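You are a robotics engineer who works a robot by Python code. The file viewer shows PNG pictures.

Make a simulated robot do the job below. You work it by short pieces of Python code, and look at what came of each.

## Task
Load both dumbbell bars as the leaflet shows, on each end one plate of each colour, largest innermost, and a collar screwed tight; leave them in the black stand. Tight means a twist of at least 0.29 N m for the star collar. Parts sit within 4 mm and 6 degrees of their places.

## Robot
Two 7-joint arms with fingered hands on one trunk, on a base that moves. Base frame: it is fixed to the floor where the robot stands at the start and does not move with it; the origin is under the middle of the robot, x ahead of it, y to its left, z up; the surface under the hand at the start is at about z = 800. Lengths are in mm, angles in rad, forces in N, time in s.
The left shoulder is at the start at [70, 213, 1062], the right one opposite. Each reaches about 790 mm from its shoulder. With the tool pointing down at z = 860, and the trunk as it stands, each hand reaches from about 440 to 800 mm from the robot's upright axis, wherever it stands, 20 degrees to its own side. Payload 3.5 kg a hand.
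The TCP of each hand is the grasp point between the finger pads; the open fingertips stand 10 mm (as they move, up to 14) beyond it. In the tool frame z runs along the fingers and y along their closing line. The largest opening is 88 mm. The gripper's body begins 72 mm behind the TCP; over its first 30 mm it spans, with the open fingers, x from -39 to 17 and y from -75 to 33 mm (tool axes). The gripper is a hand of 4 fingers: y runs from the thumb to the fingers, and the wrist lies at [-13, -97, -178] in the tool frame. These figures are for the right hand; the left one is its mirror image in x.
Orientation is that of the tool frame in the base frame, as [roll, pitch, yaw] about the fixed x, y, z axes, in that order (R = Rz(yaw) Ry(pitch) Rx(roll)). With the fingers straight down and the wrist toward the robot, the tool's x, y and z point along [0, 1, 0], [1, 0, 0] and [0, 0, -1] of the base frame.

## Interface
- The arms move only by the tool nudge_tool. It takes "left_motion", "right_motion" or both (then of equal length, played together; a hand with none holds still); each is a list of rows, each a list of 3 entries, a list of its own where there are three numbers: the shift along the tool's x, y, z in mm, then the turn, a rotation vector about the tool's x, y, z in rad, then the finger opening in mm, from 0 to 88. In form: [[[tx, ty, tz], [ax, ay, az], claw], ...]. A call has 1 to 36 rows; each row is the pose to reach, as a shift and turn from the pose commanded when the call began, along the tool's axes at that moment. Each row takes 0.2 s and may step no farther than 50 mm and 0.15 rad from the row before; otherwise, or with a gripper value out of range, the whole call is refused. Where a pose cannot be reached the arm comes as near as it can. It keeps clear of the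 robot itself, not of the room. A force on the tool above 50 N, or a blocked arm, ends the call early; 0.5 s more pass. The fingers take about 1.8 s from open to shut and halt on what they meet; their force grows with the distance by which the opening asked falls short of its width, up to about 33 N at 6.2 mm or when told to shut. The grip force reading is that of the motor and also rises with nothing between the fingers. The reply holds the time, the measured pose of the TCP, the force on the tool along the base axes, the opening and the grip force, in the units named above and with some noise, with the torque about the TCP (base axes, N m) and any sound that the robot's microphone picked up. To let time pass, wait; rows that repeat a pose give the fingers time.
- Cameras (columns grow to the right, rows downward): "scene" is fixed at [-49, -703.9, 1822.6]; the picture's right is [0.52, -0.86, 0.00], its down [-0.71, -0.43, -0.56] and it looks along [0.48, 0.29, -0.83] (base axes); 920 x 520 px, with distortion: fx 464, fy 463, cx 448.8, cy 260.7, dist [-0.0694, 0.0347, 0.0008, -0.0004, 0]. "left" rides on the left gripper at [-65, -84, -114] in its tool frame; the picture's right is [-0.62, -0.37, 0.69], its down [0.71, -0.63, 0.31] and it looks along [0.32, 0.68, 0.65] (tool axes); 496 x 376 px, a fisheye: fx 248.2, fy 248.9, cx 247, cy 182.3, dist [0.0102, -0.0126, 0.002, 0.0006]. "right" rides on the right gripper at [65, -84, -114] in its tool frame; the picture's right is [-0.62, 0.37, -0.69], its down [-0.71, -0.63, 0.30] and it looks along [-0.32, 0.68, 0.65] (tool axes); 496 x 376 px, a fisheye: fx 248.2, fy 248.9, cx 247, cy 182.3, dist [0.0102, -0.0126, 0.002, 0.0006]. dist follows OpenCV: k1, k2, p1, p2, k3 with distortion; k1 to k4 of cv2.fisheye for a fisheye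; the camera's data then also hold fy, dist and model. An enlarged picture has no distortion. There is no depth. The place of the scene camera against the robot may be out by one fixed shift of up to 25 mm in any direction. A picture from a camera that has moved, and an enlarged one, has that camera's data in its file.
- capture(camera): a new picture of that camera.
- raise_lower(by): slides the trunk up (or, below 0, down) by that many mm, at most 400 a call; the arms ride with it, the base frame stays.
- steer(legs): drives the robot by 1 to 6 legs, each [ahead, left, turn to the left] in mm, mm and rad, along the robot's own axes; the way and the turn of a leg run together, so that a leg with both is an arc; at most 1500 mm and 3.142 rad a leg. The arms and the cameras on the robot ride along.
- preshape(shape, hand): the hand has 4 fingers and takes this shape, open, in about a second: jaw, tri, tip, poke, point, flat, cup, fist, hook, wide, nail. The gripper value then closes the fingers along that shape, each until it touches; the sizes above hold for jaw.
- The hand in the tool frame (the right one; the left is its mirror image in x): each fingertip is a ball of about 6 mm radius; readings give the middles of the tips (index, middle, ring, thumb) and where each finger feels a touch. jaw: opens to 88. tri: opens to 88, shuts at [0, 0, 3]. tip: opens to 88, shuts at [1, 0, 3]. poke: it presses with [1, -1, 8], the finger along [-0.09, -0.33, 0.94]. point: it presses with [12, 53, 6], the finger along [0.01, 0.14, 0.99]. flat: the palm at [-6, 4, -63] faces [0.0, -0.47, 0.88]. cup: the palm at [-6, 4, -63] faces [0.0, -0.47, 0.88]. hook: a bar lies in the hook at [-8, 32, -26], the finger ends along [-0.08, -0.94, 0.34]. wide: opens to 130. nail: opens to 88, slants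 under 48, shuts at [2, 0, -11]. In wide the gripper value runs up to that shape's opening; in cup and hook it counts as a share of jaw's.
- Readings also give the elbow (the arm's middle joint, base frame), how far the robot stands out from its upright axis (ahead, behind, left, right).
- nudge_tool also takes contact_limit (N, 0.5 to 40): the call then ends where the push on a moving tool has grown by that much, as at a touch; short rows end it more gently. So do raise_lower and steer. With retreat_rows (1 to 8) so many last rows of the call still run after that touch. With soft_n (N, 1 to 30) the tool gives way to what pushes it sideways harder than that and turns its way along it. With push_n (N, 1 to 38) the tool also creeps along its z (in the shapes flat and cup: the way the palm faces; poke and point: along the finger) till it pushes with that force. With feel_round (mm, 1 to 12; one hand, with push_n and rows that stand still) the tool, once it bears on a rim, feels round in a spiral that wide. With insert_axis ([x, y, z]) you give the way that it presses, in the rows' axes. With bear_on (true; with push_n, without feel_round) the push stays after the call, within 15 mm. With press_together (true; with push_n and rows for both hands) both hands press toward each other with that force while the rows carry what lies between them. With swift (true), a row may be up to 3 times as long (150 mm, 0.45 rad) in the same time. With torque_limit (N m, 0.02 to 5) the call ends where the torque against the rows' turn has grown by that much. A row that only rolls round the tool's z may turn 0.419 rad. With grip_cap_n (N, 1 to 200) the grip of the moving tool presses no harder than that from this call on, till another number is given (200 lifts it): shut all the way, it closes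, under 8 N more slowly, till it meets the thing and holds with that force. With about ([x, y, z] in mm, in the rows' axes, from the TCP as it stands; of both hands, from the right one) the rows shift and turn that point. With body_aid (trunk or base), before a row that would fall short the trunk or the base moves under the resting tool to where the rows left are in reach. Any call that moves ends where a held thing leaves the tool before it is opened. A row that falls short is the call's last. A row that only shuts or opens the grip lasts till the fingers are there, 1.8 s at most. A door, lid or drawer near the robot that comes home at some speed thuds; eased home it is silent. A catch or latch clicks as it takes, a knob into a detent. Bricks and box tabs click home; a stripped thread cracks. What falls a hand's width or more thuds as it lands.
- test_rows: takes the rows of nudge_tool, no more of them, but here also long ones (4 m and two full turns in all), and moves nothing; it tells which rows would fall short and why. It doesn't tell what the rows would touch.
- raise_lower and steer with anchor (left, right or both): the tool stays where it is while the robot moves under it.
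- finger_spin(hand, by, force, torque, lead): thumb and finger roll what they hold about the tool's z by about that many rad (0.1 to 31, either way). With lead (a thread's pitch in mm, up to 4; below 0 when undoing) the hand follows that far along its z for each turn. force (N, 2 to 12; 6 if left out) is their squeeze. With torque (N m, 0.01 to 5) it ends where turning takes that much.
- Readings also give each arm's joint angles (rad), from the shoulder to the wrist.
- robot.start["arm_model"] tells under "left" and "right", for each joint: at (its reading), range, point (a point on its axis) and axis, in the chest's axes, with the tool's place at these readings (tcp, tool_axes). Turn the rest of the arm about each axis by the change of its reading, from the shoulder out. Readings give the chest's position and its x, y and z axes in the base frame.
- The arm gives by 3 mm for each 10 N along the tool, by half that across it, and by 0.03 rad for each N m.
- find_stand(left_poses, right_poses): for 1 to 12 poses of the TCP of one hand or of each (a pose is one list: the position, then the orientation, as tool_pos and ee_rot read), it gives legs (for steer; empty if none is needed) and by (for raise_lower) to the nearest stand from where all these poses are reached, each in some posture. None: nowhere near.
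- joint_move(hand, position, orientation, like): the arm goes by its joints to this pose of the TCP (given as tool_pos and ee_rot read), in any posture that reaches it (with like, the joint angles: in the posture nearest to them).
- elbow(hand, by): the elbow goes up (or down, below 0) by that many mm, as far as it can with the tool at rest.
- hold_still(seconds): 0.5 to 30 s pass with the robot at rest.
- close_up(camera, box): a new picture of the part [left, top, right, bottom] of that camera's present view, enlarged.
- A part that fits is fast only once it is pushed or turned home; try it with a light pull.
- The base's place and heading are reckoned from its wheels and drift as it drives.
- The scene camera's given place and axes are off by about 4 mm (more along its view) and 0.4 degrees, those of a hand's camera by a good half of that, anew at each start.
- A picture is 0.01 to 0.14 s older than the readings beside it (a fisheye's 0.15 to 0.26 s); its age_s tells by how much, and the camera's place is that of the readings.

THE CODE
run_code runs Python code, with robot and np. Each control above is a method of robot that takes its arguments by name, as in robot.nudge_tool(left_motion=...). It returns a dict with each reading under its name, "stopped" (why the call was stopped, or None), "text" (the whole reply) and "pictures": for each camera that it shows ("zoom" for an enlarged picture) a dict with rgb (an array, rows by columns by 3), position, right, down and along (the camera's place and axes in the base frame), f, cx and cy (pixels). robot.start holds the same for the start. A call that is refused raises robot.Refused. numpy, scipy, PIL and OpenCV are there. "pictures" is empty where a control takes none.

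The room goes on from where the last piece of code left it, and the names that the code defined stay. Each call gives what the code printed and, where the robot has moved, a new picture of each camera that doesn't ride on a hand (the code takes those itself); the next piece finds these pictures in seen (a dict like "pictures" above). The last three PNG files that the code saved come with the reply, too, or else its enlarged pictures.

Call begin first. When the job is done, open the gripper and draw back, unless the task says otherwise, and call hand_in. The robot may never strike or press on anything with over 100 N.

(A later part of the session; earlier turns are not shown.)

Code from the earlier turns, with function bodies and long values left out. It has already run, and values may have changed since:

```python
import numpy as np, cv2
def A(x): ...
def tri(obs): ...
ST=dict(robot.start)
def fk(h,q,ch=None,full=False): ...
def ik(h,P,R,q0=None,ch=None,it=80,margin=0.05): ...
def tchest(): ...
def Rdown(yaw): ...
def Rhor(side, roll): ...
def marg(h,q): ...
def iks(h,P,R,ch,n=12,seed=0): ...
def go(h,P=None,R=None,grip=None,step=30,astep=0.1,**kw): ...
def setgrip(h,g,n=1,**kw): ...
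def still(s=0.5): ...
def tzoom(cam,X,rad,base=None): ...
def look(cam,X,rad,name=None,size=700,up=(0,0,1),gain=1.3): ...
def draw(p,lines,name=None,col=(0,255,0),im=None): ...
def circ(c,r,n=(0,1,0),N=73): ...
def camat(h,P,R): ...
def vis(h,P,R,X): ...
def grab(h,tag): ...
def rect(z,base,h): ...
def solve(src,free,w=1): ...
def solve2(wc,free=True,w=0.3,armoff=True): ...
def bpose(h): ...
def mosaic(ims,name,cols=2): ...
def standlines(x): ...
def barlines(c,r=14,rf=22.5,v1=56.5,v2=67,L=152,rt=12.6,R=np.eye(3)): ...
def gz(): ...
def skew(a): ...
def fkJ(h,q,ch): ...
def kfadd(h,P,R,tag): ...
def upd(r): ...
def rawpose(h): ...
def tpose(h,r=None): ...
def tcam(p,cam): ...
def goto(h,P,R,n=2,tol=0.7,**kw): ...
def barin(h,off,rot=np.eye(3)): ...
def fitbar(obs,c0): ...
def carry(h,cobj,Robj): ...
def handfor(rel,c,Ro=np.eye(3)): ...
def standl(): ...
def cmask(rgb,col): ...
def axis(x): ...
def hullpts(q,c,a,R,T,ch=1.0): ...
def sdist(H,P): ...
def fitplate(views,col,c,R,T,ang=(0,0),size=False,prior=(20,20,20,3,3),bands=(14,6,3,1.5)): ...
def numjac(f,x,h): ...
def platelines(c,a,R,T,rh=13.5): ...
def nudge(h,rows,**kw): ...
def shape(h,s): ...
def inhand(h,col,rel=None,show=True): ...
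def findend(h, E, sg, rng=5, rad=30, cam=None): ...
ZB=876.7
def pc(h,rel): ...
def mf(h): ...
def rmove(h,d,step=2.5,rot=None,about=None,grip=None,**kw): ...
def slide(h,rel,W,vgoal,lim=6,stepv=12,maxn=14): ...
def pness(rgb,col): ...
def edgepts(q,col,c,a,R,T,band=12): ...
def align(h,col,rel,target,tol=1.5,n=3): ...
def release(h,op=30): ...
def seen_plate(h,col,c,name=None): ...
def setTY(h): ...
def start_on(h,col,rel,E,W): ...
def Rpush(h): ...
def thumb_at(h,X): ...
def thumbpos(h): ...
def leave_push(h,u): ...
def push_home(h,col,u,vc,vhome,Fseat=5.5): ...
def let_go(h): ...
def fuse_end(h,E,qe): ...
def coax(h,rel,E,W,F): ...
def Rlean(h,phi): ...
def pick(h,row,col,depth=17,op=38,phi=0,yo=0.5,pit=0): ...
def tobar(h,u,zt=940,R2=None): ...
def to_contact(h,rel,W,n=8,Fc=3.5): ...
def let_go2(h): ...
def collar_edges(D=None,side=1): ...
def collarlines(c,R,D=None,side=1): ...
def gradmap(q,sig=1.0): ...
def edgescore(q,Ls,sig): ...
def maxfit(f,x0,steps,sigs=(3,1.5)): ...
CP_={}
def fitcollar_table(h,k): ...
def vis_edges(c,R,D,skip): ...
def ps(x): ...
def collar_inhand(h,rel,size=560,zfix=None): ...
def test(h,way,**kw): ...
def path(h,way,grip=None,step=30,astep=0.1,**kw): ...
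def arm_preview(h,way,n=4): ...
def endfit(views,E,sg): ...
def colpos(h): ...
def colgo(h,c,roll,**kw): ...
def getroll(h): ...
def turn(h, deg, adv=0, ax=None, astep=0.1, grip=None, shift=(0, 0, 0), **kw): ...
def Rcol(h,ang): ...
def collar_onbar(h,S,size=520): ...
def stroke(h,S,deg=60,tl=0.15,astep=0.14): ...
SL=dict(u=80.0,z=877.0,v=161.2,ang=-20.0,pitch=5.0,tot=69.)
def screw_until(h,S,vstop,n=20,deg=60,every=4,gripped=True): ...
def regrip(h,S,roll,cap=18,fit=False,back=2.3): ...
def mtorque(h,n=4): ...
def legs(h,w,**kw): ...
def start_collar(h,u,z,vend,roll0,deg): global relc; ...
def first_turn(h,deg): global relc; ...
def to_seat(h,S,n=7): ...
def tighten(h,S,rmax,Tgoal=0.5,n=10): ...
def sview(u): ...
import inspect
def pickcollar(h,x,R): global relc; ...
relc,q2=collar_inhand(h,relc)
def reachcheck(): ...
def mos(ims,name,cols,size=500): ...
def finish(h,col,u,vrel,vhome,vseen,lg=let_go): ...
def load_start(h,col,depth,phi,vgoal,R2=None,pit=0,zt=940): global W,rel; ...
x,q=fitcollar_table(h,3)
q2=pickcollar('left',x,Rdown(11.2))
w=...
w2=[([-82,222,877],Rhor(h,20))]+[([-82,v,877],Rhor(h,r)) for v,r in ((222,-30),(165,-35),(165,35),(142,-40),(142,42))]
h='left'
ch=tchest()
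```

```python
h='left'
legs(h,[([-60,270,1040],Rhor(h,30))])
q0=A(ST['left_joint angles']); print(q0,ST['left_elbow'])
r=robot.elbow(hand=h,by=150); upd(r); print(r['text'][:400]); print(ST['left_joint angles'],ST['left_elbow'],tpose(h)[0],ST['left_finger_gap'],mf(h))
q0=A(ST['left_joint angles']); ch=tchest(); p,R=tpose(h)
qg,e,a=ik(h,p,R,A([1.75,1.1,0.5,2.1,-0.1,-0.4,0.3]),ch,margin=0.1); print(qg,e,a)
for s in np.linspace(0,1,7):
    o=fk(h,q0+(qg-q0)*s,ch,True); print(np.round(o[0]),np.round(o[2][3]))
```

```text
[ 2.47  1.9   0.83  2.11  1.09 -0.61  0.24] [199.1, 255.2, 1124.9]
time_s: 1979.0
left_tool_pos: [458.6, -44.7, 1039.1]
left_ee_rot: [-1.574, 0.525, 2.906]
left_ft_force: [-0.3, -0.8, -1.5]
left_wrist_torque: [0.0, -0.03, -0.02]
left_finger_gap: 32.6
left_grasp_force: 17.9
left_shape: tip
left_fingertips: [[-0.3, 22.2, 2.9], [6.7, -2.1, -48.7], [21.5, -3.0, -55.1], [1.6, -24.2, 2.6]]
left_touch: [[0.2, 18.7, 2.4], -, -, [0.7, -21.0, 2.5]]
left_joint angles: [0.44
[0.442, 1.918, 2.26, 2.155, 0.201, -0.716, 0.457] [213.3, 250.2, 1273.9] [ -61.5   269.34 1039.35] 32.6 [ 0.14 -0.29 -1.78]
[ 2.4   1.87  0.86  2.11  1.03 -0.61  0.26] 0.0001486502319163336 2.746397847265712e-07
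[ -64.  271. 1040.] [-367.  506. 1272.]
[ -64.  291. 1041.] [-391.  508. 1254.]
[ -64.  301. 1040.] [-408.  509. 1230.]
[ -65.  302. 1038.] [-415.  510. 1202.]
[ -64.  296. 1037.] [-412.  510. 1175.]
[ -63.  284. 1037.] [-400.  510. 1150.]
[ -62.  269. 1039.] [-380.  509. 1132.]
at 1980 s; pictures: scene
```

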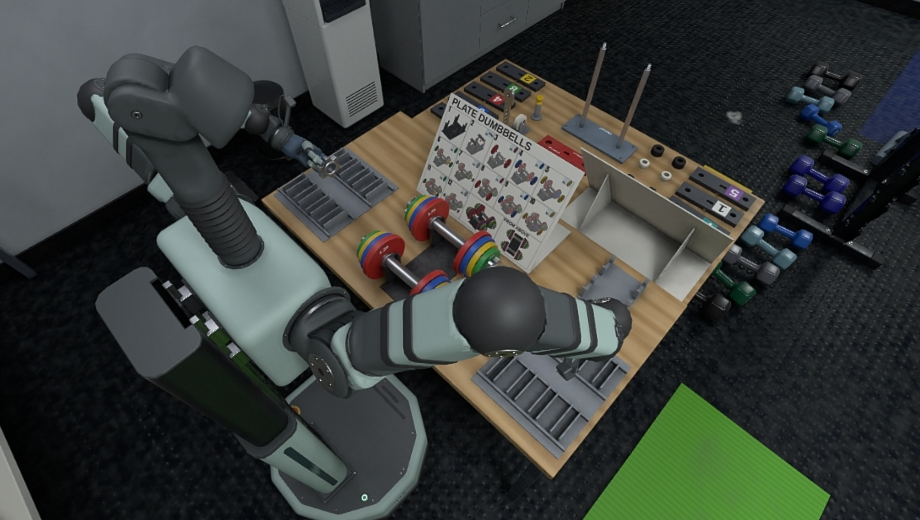

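```python
h='left'
w2=[([-82,225,980],Rhor(h,25)),([-82,222,877],Rhor(h,20))]+[([-82,v,877],Rhor(h,r)) for v,r in ((222,-30),(165,-35),(165,35),(142,-40),(142,42))]
t=test(h,w2)['text']; print(t[:300]); arm_preview(h,w2,1)
assert t.startswith('every')
legs(h,w2[:1]); r=go(h,A([-82,222,900]),Rhor(h,20),step=12); 
r=go(h,A([-82,222,877]),Rhor(h,20),step=6,contact_limit=4); print(r['stopped'],mf(h)); still()
Eg=A([-82,155,ZB]); v1=look(h,Eg,30,size=500)
r=go(h,A([-82,218,877]),Rhor(h,-30),astep=0.07); print(r['stopped'],mf(h)); still()
v2=look(h,Eg,30,size=500)
Ef=endfit([v1,v2],Eg,1); relc,q=collar_inhand(h,relc)
mos([v1['ov'],v2['ov'],q['ov']],'a.png',3,420); print(ST['left_joint angles'],SL)
```

```text
every row is in reach
left fingertips at the last pose, as now bent (base frame): [[424.0, -171.0, 861.0], [415.0, -116.0, 874.0], [405.0, -107.0, 865.0], [394.0, -163.0, 894.0]]
[-82. 225. 980.] wrist [-134.  403. 1062.] elbow [-345.  515. 1233.] cam [ -59.  339. 1083.] err 0
[-82. 222. 877.] wrist [-127.  400.  964.] elbow [-321.  513. 1149.] cam [-50. 336. 978.] err 0
[-82. 222. 877.] wrist [-45. 400. 967.] elbow [-242.  480. 1095.] cam [ 16. 336. 917.] err 0
[-82. 165. 877.] wrist [-37. 343. 964.] elbow [-227.  464. 1074.] cam [ 19. 279. 908.] err 0
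[-82. 165. 877.] wrist [-148.  343.  949.] elbow [-321.  507. 1121.] cam [-77. 279. 983.] err 0
[-82. 142. 877.] wrist [-29. 320. 959.] elbow [-215.  450. 1060.] cam [ 21. 256. 900.] err 0
[-82. 142. 877.] wrist [-156.  320.  941.] elbow [-326.  501. 1099.] cam [-90. 256. 982.] err 0
None [ 0.05  0.32 -1.67]
None [-0.01 -0.05 -1.75]
 end3 [-80.16 153.22 877.07] 5.58
 collar in tool [ 0.52 -1.3   2.07] tilt deg [ 0.55 -0.26] lug angle 0.6 score 2.90 | at [-79.5  216.6  879.33]
[0.778, 1.171, 2.028, 1.642, 1.295, -0.719, 0.618] {'u': 81.0, 'z': np.float64(876.9603325334997), 'v': np.float64(138.4249593840416), 'ang': np.float64(20.940854800169163), 'pitch': 6.0, 'tot': np.float64(1477.7581407109624), 'seen': (array([ 82.29, 138.78, 877.5 ]), np.float64(-23.423743897215083), np.float64(2.9424870476818197)), 'final': (array([ 80.5, 138. , 878.3]), np.float64(15.725381072907108))}
at 1989 s; pictures: scene, a.png
```

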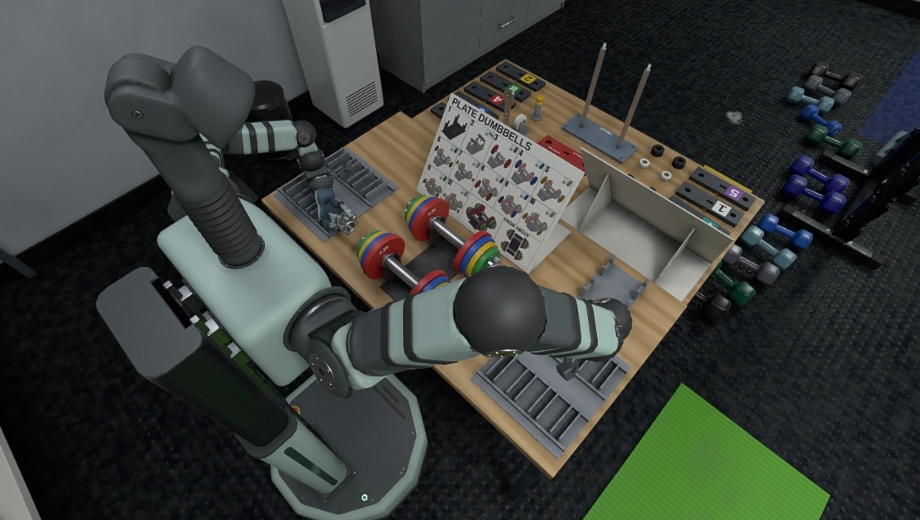

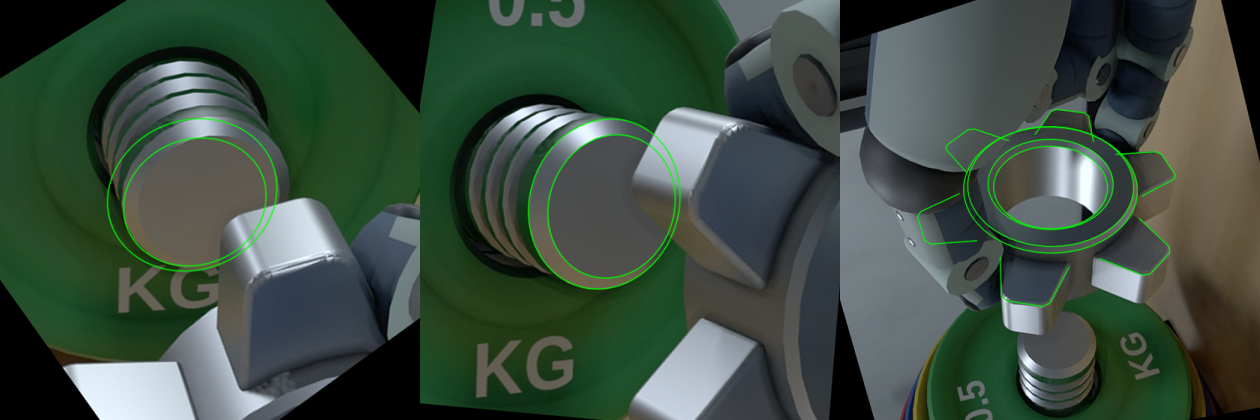

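```python
q=start_collar('left',-80.6,876.3,154,-30,0)
s=look('scene',[-80,150,885],60,size=480)
mos([q['ov'],s['rgb']],'a.png',2)
```

```text
[-80.53 168.9  876.27] [ 0.05  0.04 -2.1 ]
  in [-80.22 166.24 876.23] [-0.12  0.07 -1.58]
  in [-80.9  163.62 875.26] [-0.28  0.29 -2.24]
  in [-81.91 161.55 875.77] [-0.38 -0.11  0.76]
  in [-81.8  160.53 876.21] [-0.78  2.65  0.72]
  centre [-81.51 160.24 875.19] [-1.03  3.59  0.44]
  centre [-82.16 160.23 874.68] [-1.04  4.11  0.07]
  centre [-81.47 160.93 875.78] [-0.6   3.19 -2.3 ]
 collar in tool [ 0.04 -1.92  1.26] tilt deg [-0.53 -0.25] lug angle -0.1 score 2.83 | at [-80.81 161.51 876.37]
at 1999 s; pictures: scene, a.png
```

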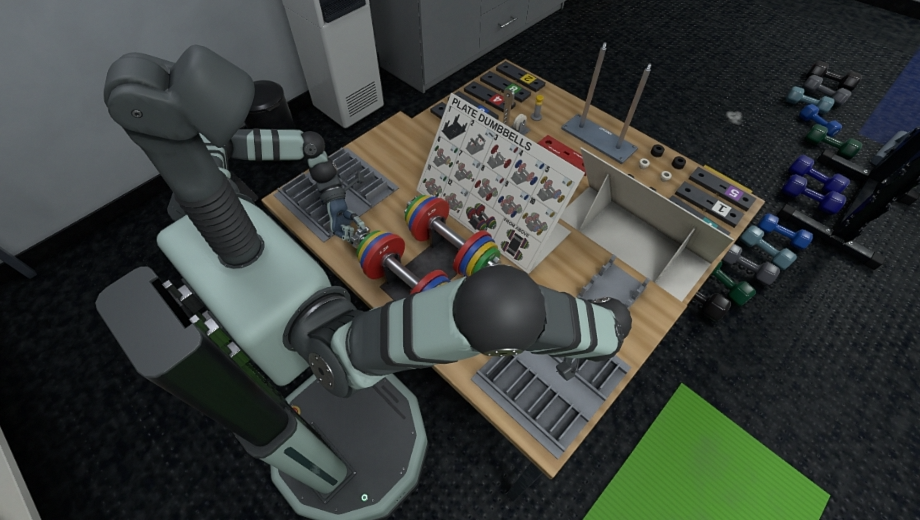

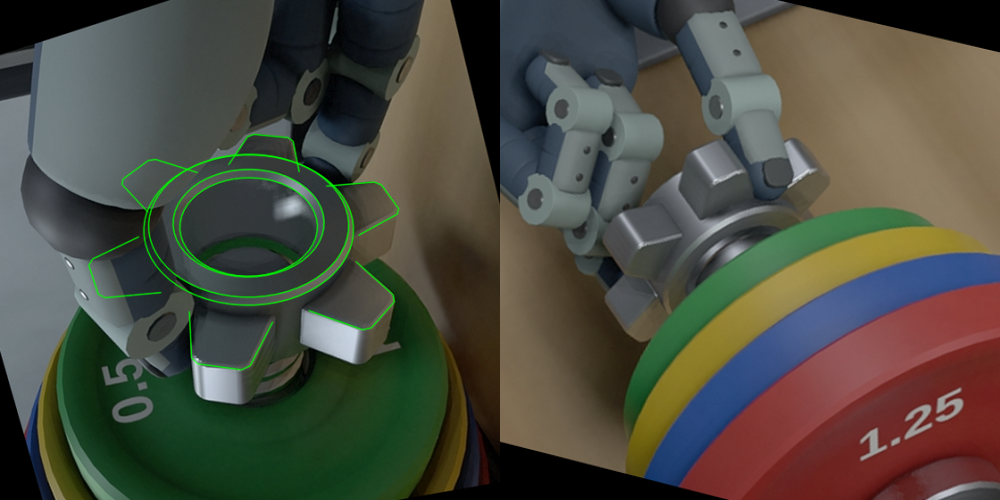

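```python
ok,q=first_turn('left',63); print(ok,getroll('left'),colpos('left'))
s=look('scene',[-80,150,885],60,size=480)
mos([q['ov'],s['rgb']],'a.png',2)
```

```text
roll -8.9 [-81.01 160.83 876.69] [ 0.03  3.33 -1.53] [ 0.08  0.02 -0.02]
  roll 12.2 [-81.18 160.08 877.04] [-1.9   3.55 -1.43] [0.   0.03 0.03]
  roll 33.1 [-82.31 160.94 878.12] [-2.25  2.38 -1.78] [ 0.02 -0.01  0.02]
 collar in tool [ 1.15 -2.01  1.27] tilt deg [-0.25  0.28] lug angle 0.3 score 2.84 | at [-83.26 160.92 877.49]
  pull [-82.87 160.92 877.89] [-2.04  2.3  -1.68]
  pull [-82.91 160.59 877.85] [-1.34  1.48  0.16]
  pull [-82.25 160.49 877.42] [-0.8  -1.41 -1.66]
  pull [-81.7  160.57 878.2 ] [ 0.76 -3.22 -3.1 ]
 holds: True [ 0.38 -1.06 -2.88]
True 33.10712372948179 [-82.22 161.29 877.84]
at 2008 s; pictures: scene, a.png
```

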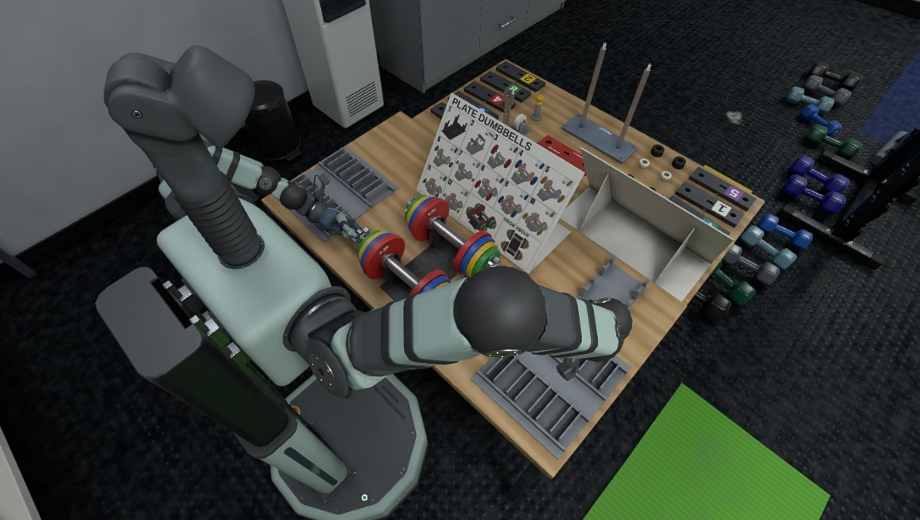

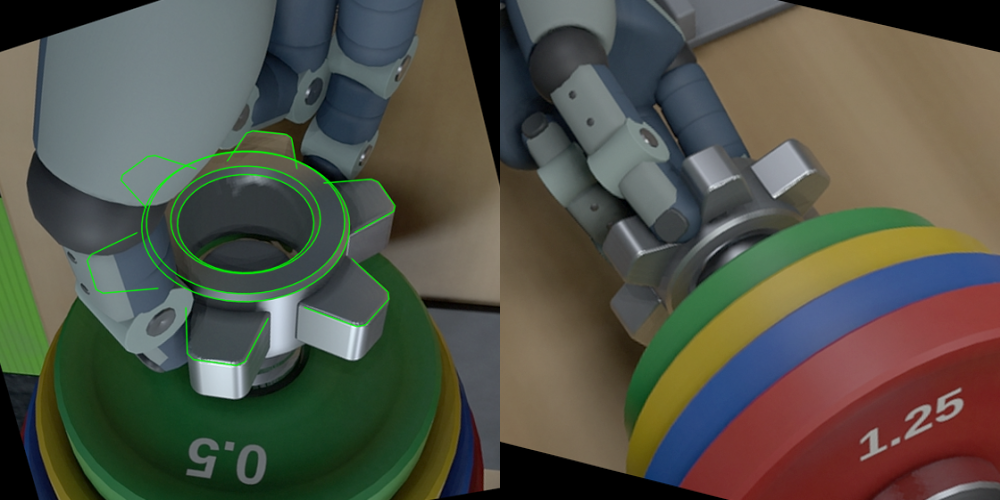

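```python
SL2=dict(u=-81.3,z=876.6,v=160.6,ang=getroll('left')-60,pitch=6.0,tot=63.)
ims=screw_until('left',SL2,141.5,n=5,every=2,gripped=False)
print(SL2); mos(ims,'a.png',3,420)
```

```text
seen [-81.22 161.05 877.41] ang -26.6 (exp v 160.6 ang -26.9) score 2.95
 turned 60 total 123 v 159.9 F [-3.16 -0.54 -0.2 ] T 0.02 gap 32.6 
 turned 60 total 183 v 158.9 F [-1.69 -2.86 -0.5 ] T 0.03 gap 31.3 
  seen [-81.31 159.1  876.77] ang -24.4 (exp v 158.9 ang -27.0) score 3.04
 turned 60 total 243 v 158.0 F [-5.25 -0.82  0.5 ] T 0.05 gap 33.2 
 turned 60 total 303 v 157.0 F [-2.87 -2.21  0.3 ] T 0.06 gap 34.2 
  seen [-81.17 157.34 877.01] ang -26.3 (exp v 157.0 ang -26.8) score 3.08
 turned 60 total 363 v 156.2 F [-2.29 -0.74 -0.3 ] T 0.03 gap 29.8 
{'u': np.float64(-81.25097641487211), 'z': np.float64(876.8784692748231), 'v': np.float64(156.20428360507987), 'ang': np.float64(-26.86839450727497), 'pitch': 6.0, 'tot': np.float64(363.0244817632433), 'seen': (array([-81.17, 157.34, 877.01]), np.float64(-26.34970813285641), np.float64(3.075922074237159))}
at 2052 s; pictures: scene, a.png
```

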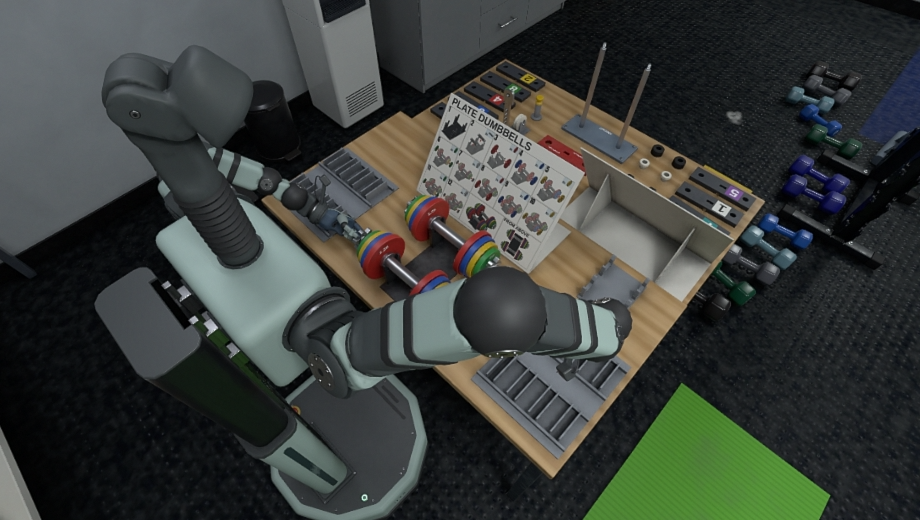

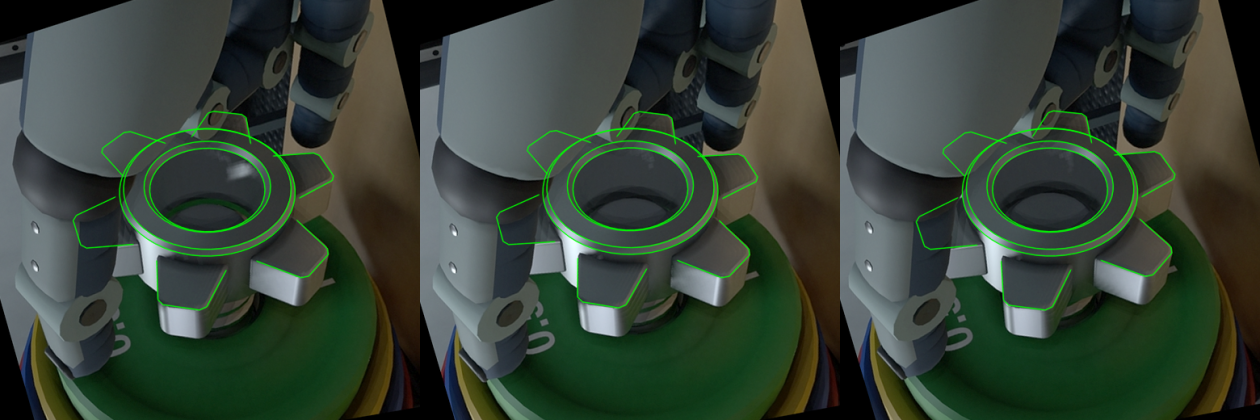

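```python
SL2['u']=-81.9
ims=screw_until('left',SL2,141.5,n=18,every=5,gripped=False)
print(SL2); mos(ims[-3:],'a.png',3,420)
```

```text
seen [-81.21 156.32 876.73] ang -27.5 (exp v 156.2 ang -26.9) score 3.05
 turned 61 total 424 v 155.3 F [-1.2 -1.   0.2] T 0.05 gap 33.9 
 turned 60 total 484 v 154.3 F [ 1.24 -0.02  0.1 ] T 0.01 gap 33.7 
 turned 60 total 544 v 153.3 F [ 0.1  -1.72  0.6 ] T 0.03 gap 33.0 
 turned 60 total 604 v 152.3 F [-0.06 -0.63  0.6 ] T 0.07 gap 33.8 
 turned 60 total 664 v 151.3 F [-0.37 -0.19 -0.6 ] T 0.07 gap 36.1 
  seen [-80.82 151.28 876.99] ang -24.9 (exp v 151.3 ang -26.2) score 3.23
 turned 60 total 723 v 150.3 F [ 1.71 -0.73  0.1 ] T -0.00 gap 34.7 
 turned 60 total 783 v 149.3 F [ 0.97 -1.93  0.9 ] T 0.05 gap 33.0 
 turned 60 total 843 v 148.3 F [-4.19  0.35 -0.4 ] T 0.08 gap 35.2 
 turned 60 total 903 v 147.3 F [-3.12 -2.48  0.5 ] T 0.11 gap 32.5 
 turned 60 total 963 v 146.3 F [-1.57  1.89 -0.2 ] T 0.03 gap 34.0 
  seen [-81.22 144.55 877.58] ang -28.6 (exp v 146.3 ang -26.8) score 3.18
 turned 60 total 1023 v 144.2 F [-2.13 -1.01  0.9 ] T 0.05 gap 33.3 
 turned 60 total 1083 v 143.2 F [ 0.19 -2.11  0.2 ] T 0.04 gap 32.8 
 turned 60 total 1143 v 142.2 F [-4.87 -1.55  1.3 ] T 0.05 gap 32.0 
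 turned 60 total 1203 v 141.2 F [ 1.73 -0.83 -2.1 ] T 0.05 gap 34.7 
{'u': np.float64(-81.36744711315976), 'z': np.float64(877.0894346360191), 'v': np.float64(141.24666587754075), 'ang': np.float64(-27.141356549422333), 'pitch': 6.0, 'tot': np.float64(1202.7515197210962), 'seen': (array([-81.22, 144.55, 877.58]), np.float64(-28.570563840275398), np.float64(3.1789983249033))}
at 2174 s; pictures: scene, a.png
```

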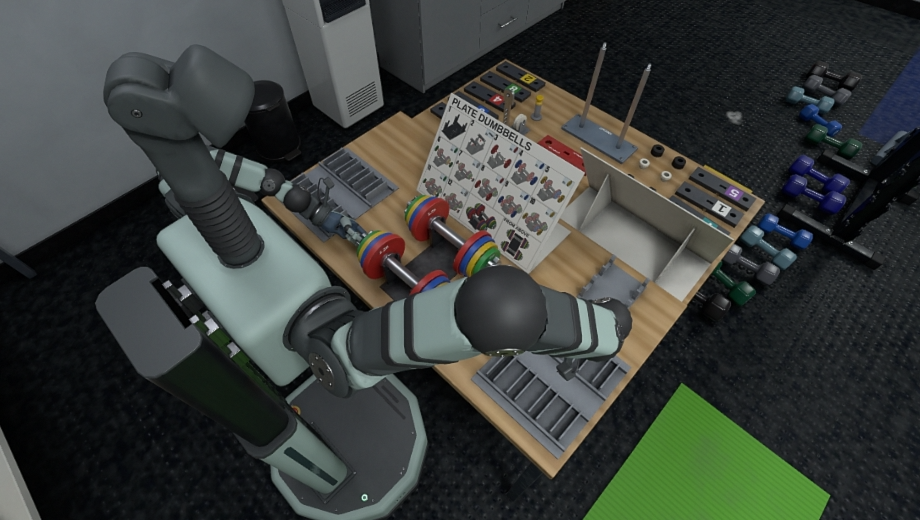

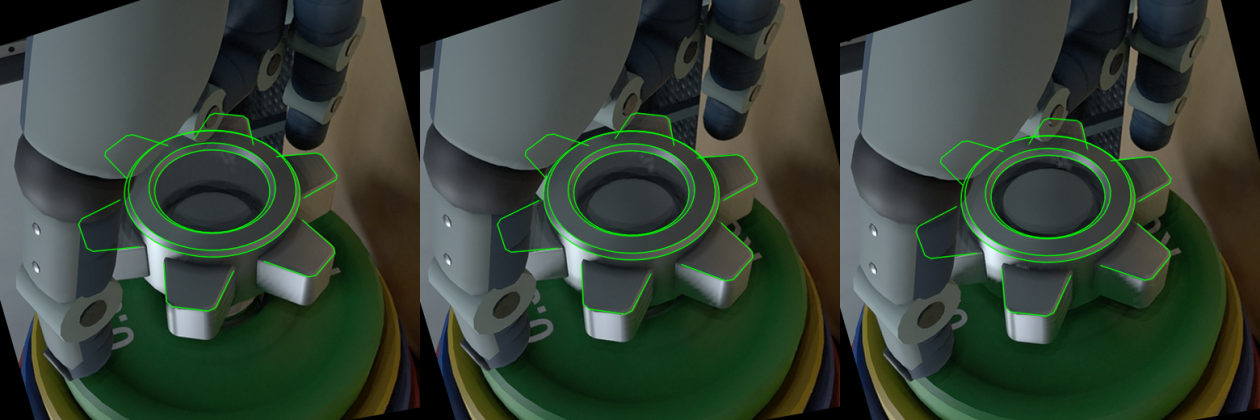

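```python
ok=to_seat('left',SL2); print(ok,SL2,getroll('left'))
s=look('scene',[-80,130,885],60,size=480); q=look('left',[-81,139,877],60,size=480)
mos([q['rgb'],s['rgb']],'a.png',2)
```

```text
seen [-80.86 141.43 876.65] ang -26.6 (exp v 141.2 ang -27.1) score 3.02
 turned 60 total 1263 v 140.2 F [-0.96  0.6   1.9 ] T -0.05 gap 27.8 
  seen [-80.12 140.42 877.03] ang -25.7 (exp v 140.2 ang -27.1) score 3.11
 turned 60 total 1323 v 139.2 F [-0.62  0.47  0.8 ] T 0.04 gap 33.6 
  seen [-79.92 139.78 876.66] ang -26.1 (exp v 139.2 ang -27.0) score 2.78
 turned 60 total 1383 v 138.2 F [-2.64 -3.19  0.9 ] T 0.03 gap 30.6 
  seen [-80.75 138.49 877.76] ang -29.5 (exp v 138.2 ang -26.8) score 2.91
 turned 60 total 1443 v 137.2 F [-1.1  -2.31  0.2 ] T -0.05 gap 29.8 
  seen [-80.15 137.38 876.64] ang -26.3 (exp v 137.2 ang -26.8) score 2.86
STOPPED left stopped in row 5 (left hand): the torque grew by the amount asked; the commanded pose is now the measured one
 turned 14 total 1458 v 137.0 F [ 2.23 -0.3  -0.4 ] T 0.03 gap 30.6 STOP
roll -12.185535488702842 torque 0.01544302434274076
True {'u': np.float64(-81.36744711315976), 'z': np.float64(877.0894346360191), 'v': np.float64(136.9995870563564), 'ang': np.float64(-12.316627278362176), 'pitch': 6.0, 'tot': np.float64(1457.5762489921563), 'seen': (array([-80.15, 137.38, 876.64]), np.float64(-26.34843686074685), np.float64(2.856900026237736))} -12.145304697305612
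at 2226 s; pictures: scene, a.png
```

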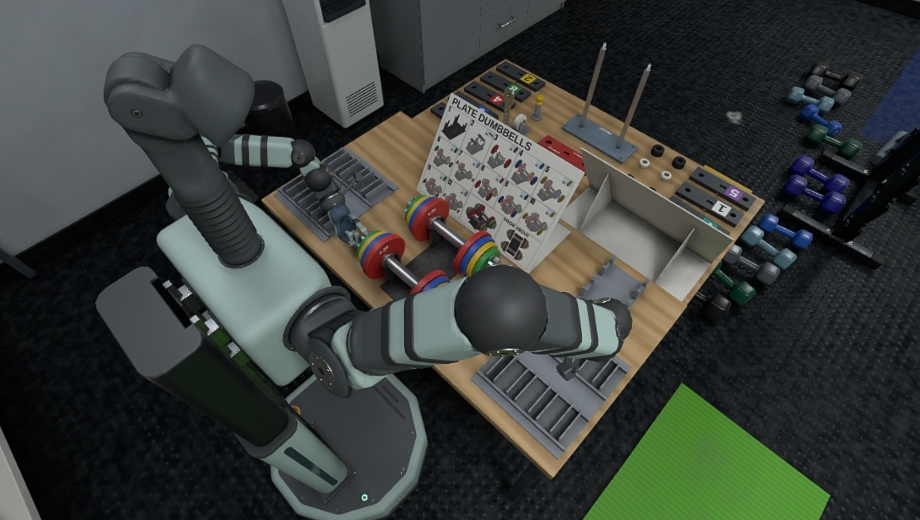

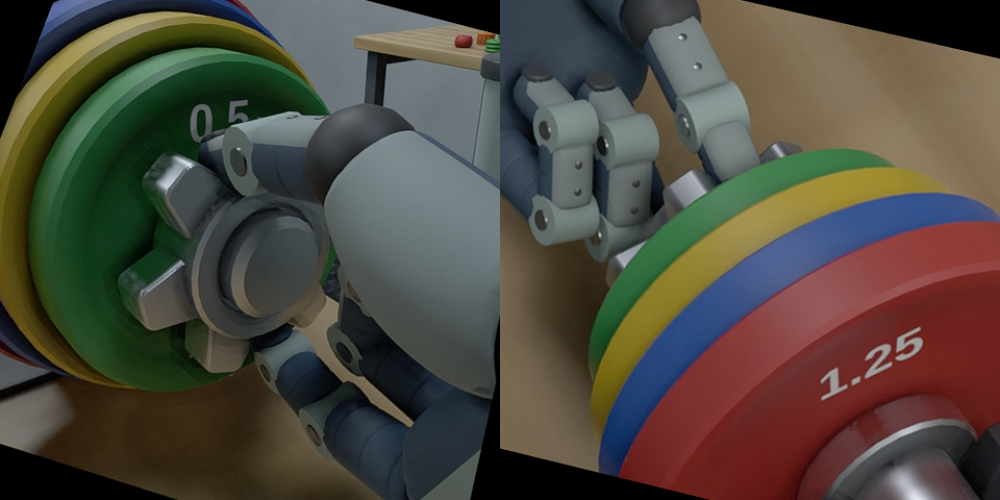

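```python
SL2['u']=-80.9
Ts=tighten('left',SL2,40,Tgoal=0.45); print(Ts)
s=look('scene',[-80,130,885],60,size=480); q=look('left',[-81,139,877],60,size=480)
mos([q['rgb'],s['rgb']],'a.png',2)
```

```text
roll -7.9 T 0.074 [1.11 0.12 0.13] 28.9
  roll -3.8 T 0.222 [2.49 0.31 2.49] 29.0
  roll 0.4 T 0.347 [ 3.85 -0.92  2.17] 29.1
  roll 2.9 T 0.401 [ 4.06 -1.26  3.3 ] 29.1
  roll 5.6 T 0.406 [ 5.23 -1.79  2.05] 30.1
  roll 8.8 T -0.029 [ 3.4  -0.27  0.66] 30.0
  roll 13.3 T -0.006 [1.99 0.19 2.16] 29.4
  roll 17.4 T 0.138 [2.32 0.35 0.45] 29.7
  roll 21.5 T 0.474 [2.57 0.19 3.12] 29.4
[0.07383610050255839, 0.2219566100854745, 0.34659896399641427, 0.40100839290484086, 0.40557405392099316, -0.029006302204235803, -0.006243865483982831, 0.1376688425586425, 0.47417399900664486]
at 2253 s; pictures: scene, a.png
```

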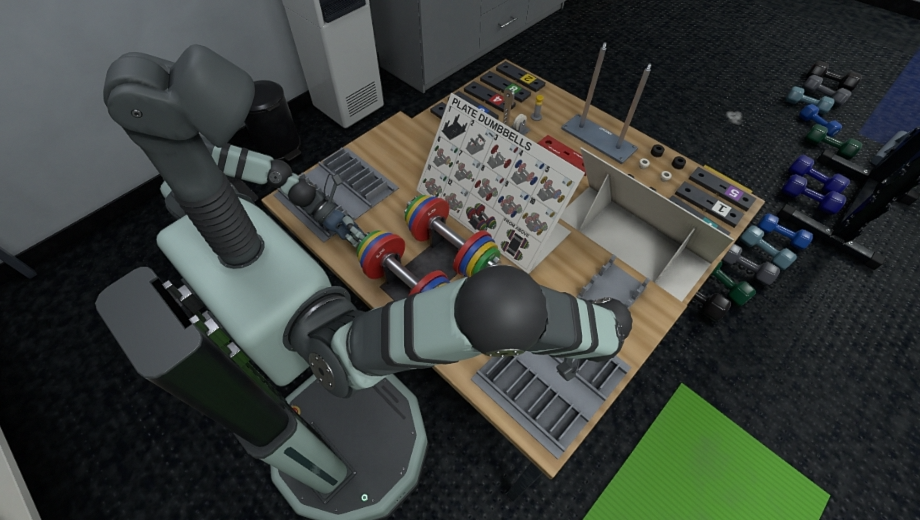

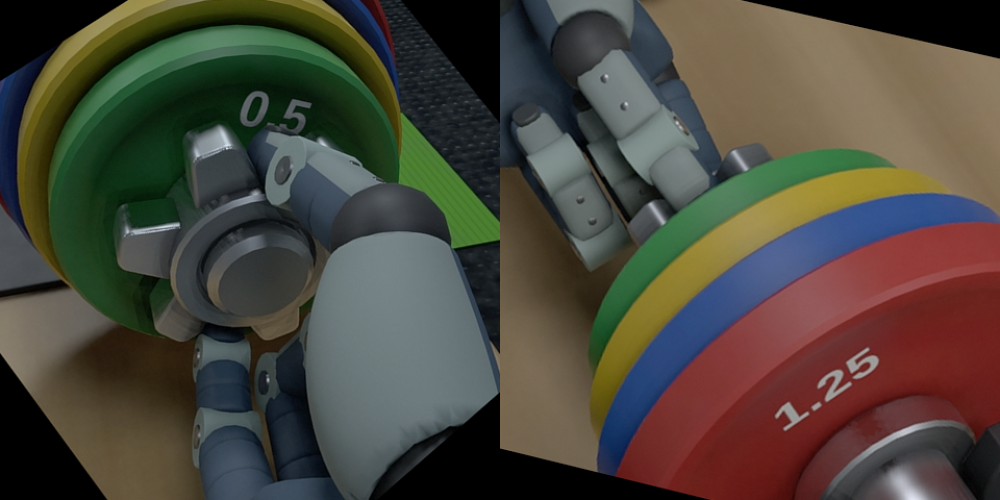

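```python
h='left'
print(mtorque(h,3))
turn(h,-3,0,ax=[SL2['u'],0,SL2['z']]); print(mtorque(h,2), mf(h))
setgrip(h,50); setgrip(h,72); still(); print(ST[h+'_finger_gap'],mf(h))
SL2['ang']=getroll(h); c,a,s_,q=collar_onbar(h,SL2); print(c,a,s_); SL2['final']=(c,a)
r=rmove(h,[0,45,0],step=9); print(r['stopped'],tpose(h)[0],mf(h))
legs(h,[([-80,230,950],Rhor(h,20)),([-60,300,1040],Rhor(h,25))])
mos([q['ov']],'a.png',1)
h='right'; x0=CP_[4]
for yw in (74,14):
    R=Rdown(yw); w=[([0,-260,1020],R),([x0[0],x0[1],900],R),([x0[0],x0[1],812],R)]
    print(yw,test(h,w)['text'][:300]); arm_preview(h,w,1)
```

```text
0.5852304627806052
0.4935780583252923 [2.86 0.25 3.54]
71.9 [-0.47 -0.13  0.23]
[-80.27 138.56 878.  ] 14.182743320499492 2.8091882387635114
None [-83.27 186.61 877.82] [-0.02  0.23 -0.02]
74 every row is in reach
right fingertips at the last pose, as now bent (base frame): [[430.0, -499.0, 808.0], [417.0, -538.0, 851.0], [427.0, -547.0, 858.0], [393.0, -564.0, 808.0]]
[   0. -260. 1020.] wrist [ -15. -357. 1198.] elbow [-217. -364. 1408.] cam [ -85. -323. 1134.] err 0
[   5. -214.  900.] wrist [ -10. -311. 1078.] elbow [-136. -359. 1336.] cam [ -80. -277. 1014.] err 0
[   5. -214.  812.] wrist [ -10. -311.  990.] elbow [-102. -360. 1261.] cam [ -80. -277.  926.] err 0
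14 every row is in reach
right fingertips at the last pose, as now bent (base frame): [[449.0, -531.0, 808.0], [409.0, -539.0, 851.0], [406.0, -552.0, 858.0], [374.0, -532.0, 808.0]]
[   0. -260. 1020.] wrist [ -91. -296. 1198.] elbow [-228. -277. 1456.] cam [ -97. -217. 1134.] err 0
[   5. -214.  900.] wrist [ -86. -250. 1078.] elbow [-117. -277. 1367.] cam [ -92. -171. 1014.] err 0
[   5. -214.  812.] wrist [ -86. -250.  990.] elbow [ -74. -290. 1278.] cam [ -92. -171.  926.] err 0
at 2266 s; pictures: scene, a.png
```

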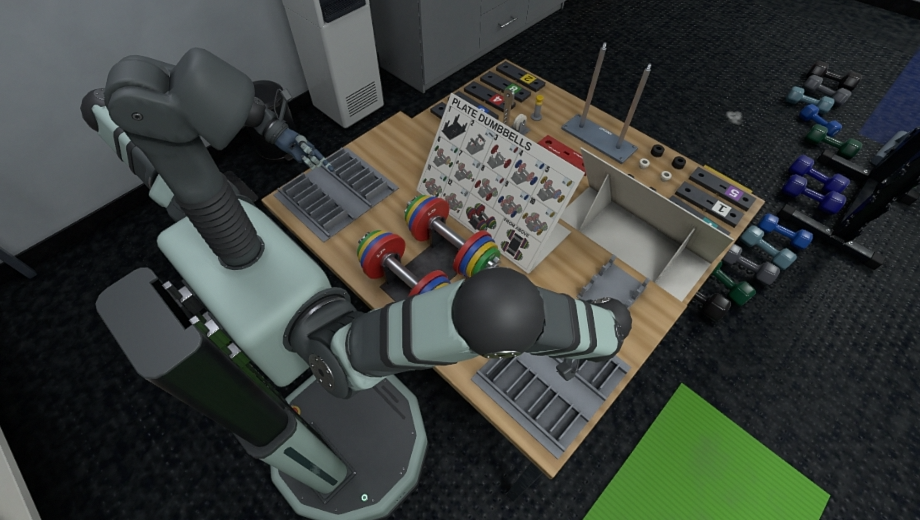

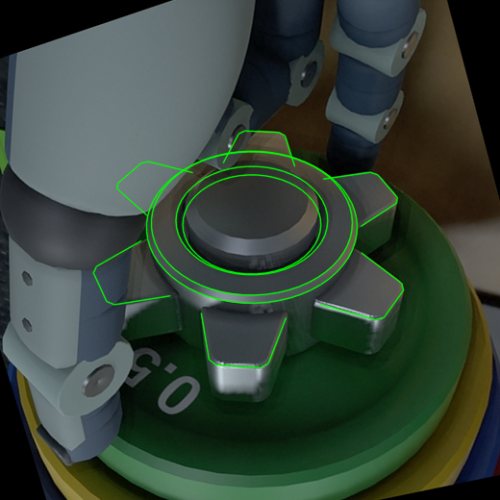

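```python
h='right'; x0=CP_[4]; R=Rdown(74)
legs(h,[([0,-260,1020],R),([x0[0],x0[1]-5,940],R)],grip=62); goto(h,A([x0[0],x0[1],900]),R,n=1,step=12); still()
x,q=fitcollar_table(h,4)
assert np.linalg.norm(x[:2]-x0[:2])<5 and abs(x[3]-x0[3])<8
q2=pickcollar(h,x,Rdown(x[3]+30)); mos([q['ov'],q2['ov']],'a.png',2)
print(ST['right_joint angles'])
```

```text
collar 4 [   6.21 -212.62   43.99] 3.7
[   6.68 -211.82  812.84] [-0.01  0.1  -0.14]
 grip 33.3 [[0.1, 17.5, 2.4], None, None, [0.2, -23.0, 3.1]] [ 0.34  0.21 -0.21]
[ 0.24 -0.02 -1.59]
 collar in tool [ 0.55 -0.81  2.31] tilt deg [-0.41  0.7 ] lug angle 2.9 score 2.80 | at [   4.74 -210.46  874.95]
[2.192, 0.531, -0.066, 1.944, -0.412, -0.276, -1.663]
at 2282 s; pictures: scene, a.png
```

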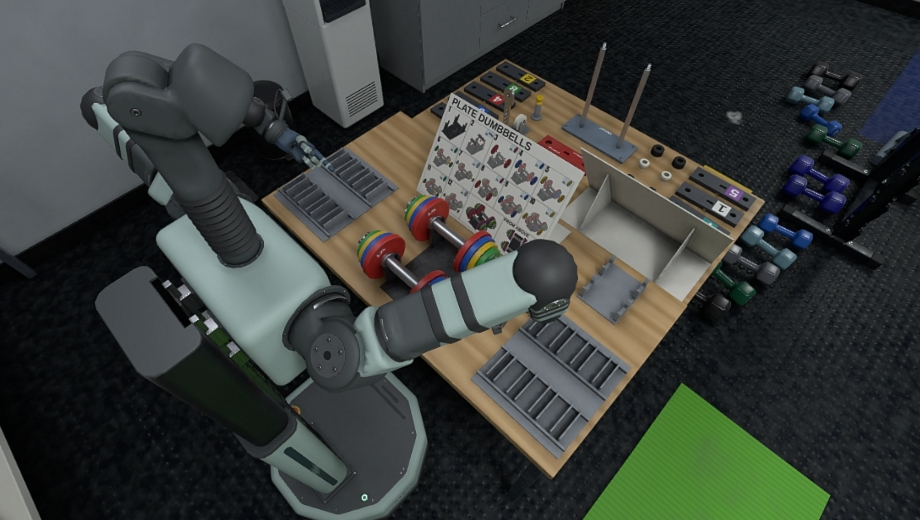

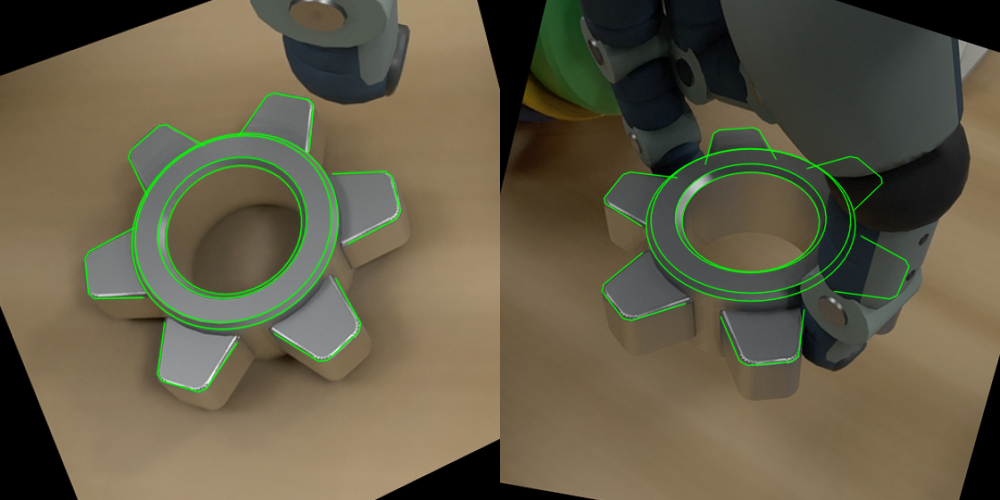

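```python
h='right'
w=[([0,-230,1000],Rdown(74)),([-70,-245,1000],Rhor(h,-25))]
arm_preview(h,w,2)
legs(h,w,step=25,astep=0.08)
print(ST['right_joint angles'],ST['right_elbow'])
w2=[([-80,-228,900],Rhor(h,-20)),([-80,-228,877],Rhor(h,-20))]+[([-80,-v,877],Rhor(h,r)) for v,r in ((228,20),(228,-35),(165,-35),(165,35),(142,-40),(142,42))]
t=test(h,w2)['text']; print(t[:300]); arm_preview(h,w2,1)
```

```text
[   3. -220.  939.] wrist [ -12. -317. 1116.] elbow [-157. -357. 1366.] cam [ -83. -283. 1053.] err 0
[   0. -230. 1000.] wrist [ -15. -327. 1178.] elbow [-198. -355. 1403.] cam [ -85. -293. 1114.] err 0
[ -35. -238. 1000.] wrist [ -22. -394. 1128.] elbow [-223. -432. 1339.] cam [ -49. -298. 1143.] err 0
[ -70. -245. 1000.] wrist [-122. -423. 1082.] elbow [-285. -466. 1322.] cam [ -47. -359. 1103.] err 0
[2.697, 0.909, -0.642, 2.14, -0.564, -0.627, 0.641] [106.2, -700.3, 1337.6]
every row is in reach
right fingertips at the last pose, as now bent (base frame): [[333.0, -434.0, 862.0], [330.0, -488.0, 883.0], [321.0, -491.0, 894.0], [363.0, -442.0, 896.0]]
[ -80. -228.  900.] wrist [-125. -406.  987.] elbow [-227. -472. 1251.] cam [ -48. -342. 1001.] err 0
[ -80. -228.  877.] wrist [-125. -406.  964.] elbow [-222. -473. 1229.] cam [ -48. -342.  978.] err 0
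[ -80. -228.  877.] wrist [ -59. -406.  972.] elbow [-177. -445. 1239.] cam [   9. -342.  934.] err 0
[ -80. -228.  877.] wrist [-146. -406.  949.] elbow [-240. -482. 1210.] cam [ -75. -342.  983.] err 0
[ -80. -165.  877.] wrist [-146. -343.  949.] elbow [-213. -471. 1198.] cam [ -75. -279.  983.] err 0
[ -80. -165.  877.] wrist [ -35. -343.  964.] elbow [-148. -425. 1223.] cam [  21. -279.  908.] err 0
[ -80. -142.  877.] wrist [-152. -320.  943.] elbow [-201. -464. 1184.] cam [ -84. -256.  983.] err 0
[ -80. -142.  877.] wrist [ -25. -320.  957.] elbow [-136. -414. 1214.] cam [  24. -256.  896.] err 0
at 2290 s; pictures: scene
```

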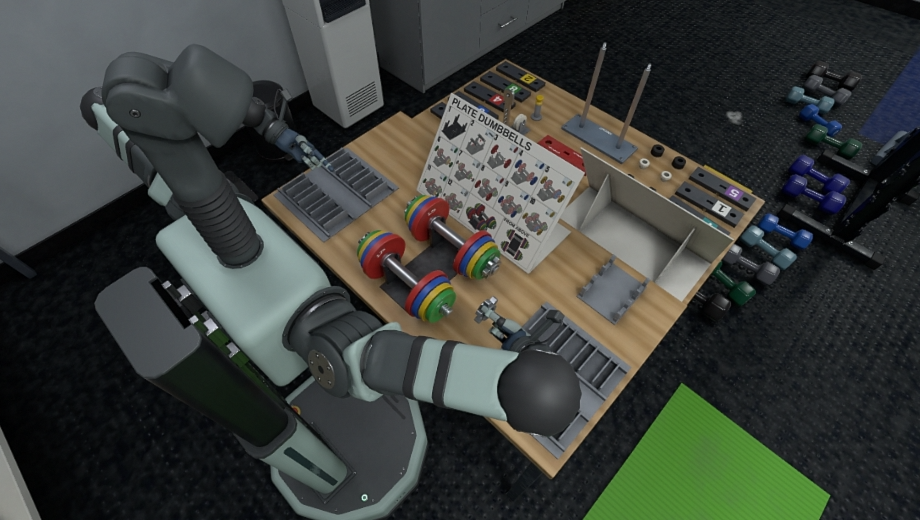

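```python
h='right'
r=go(h,A([-80,-226,905]),Rhor(h,20),step=12,astep=0.08)
r=go(h,A([-80,-226,877]),Rhor(h,20),step=6,contact_limit=4); print(r['stopped'],mf(h)); still()
Eg=A([-80,-153,ZB]); v1=look(h,Eg,30,size=500)
r=go(h,A([-80,-224,877]),Rhor(h,-35),astep=0.07); print(r['stopped'],mf(h)); still()
v2=look(h,Eg,30,size=500)
Ef=endfit([v1,v2],Eg,-1); relc,q=collar_inhand(h,relc)
x_,q3=seen_plate(h,'green',[-80,-121.5,876.2])
mos([v1['ov'],v2['ov'],q['ov']],'a.png',3,420)
```

```text
None [-0.14 -0.22 -1.83]
None [ 0.09 -0.39 -1.71]
 end3 [ -79.73 -149.99  874.05] 4.15
 collar in tool [ 0.6  -0.72  1.35] tilt deg [-0.57 -0.2 ] lug angle -0.2 score 3.15 | at [ -81.25 -222.96  877.49]
 on bar green [ -81.54 -127.54  877.86   -0.1     0.13] 240 0.06
at 2299 s; pictures: scene, a.png
```

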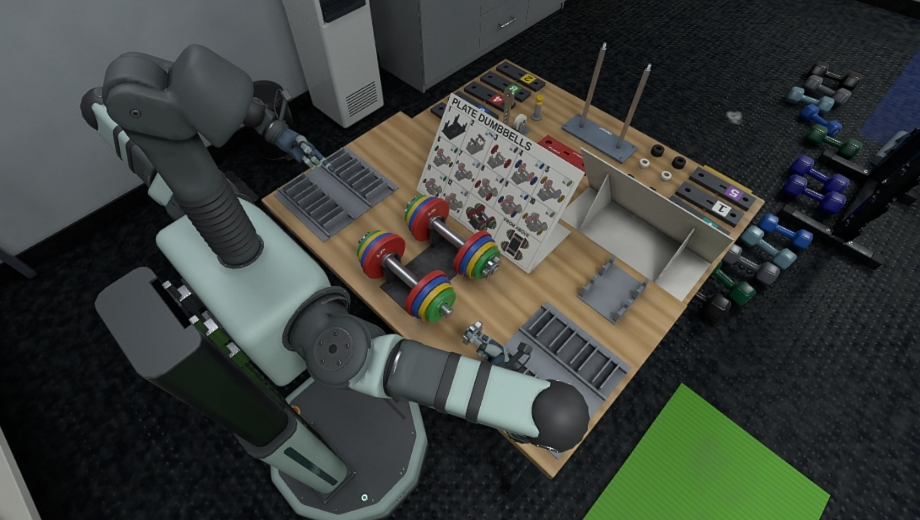

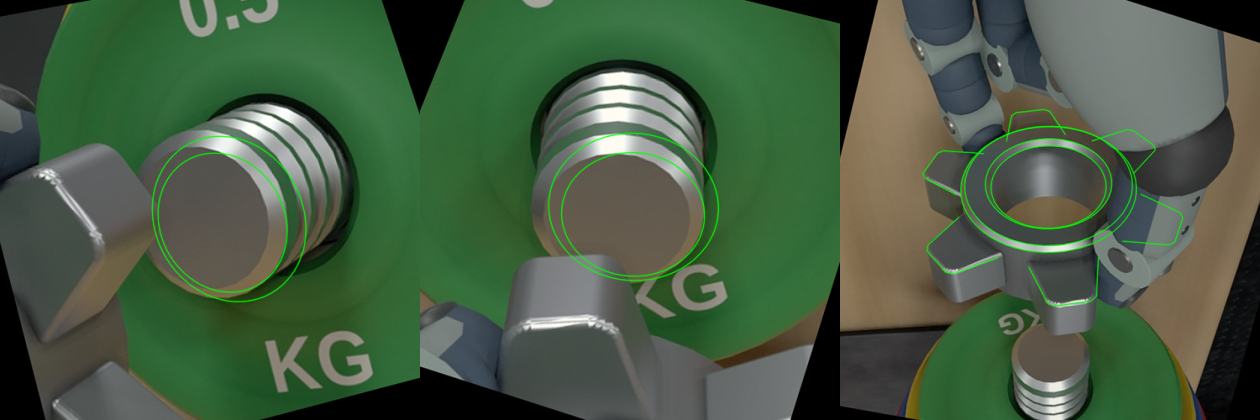

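```python
X,res=tri([(v1,(238,264)),(v2,(229,262))]); print(X,res)
Ef=endfit([v1,v2],X,-1)
for v in (v1,v2):
    Ei=endfit([v],Ef,-1)
Ef=endfit([v1,v2],X,-1)
s=look('scene',[-80,-110,885],75,size=600)
mos([v1['ov'],v2['ov'],q3['ov'],s['rgb']],'a.png',2,500)
```

```text
[ -82.56 -151.29  874.1 ] [0.12 0.12]
 end3 [ -81.85 -152.04  874.98] 7.27
 end3 [ -80.8  -154.1   875.67] 4.07
 end3 [ -81.9  -153.94  875.92] 3.91
 end3 [ -81.85 -152.04  874.98] 7.27
at 2299 s; pictures: a.png
```

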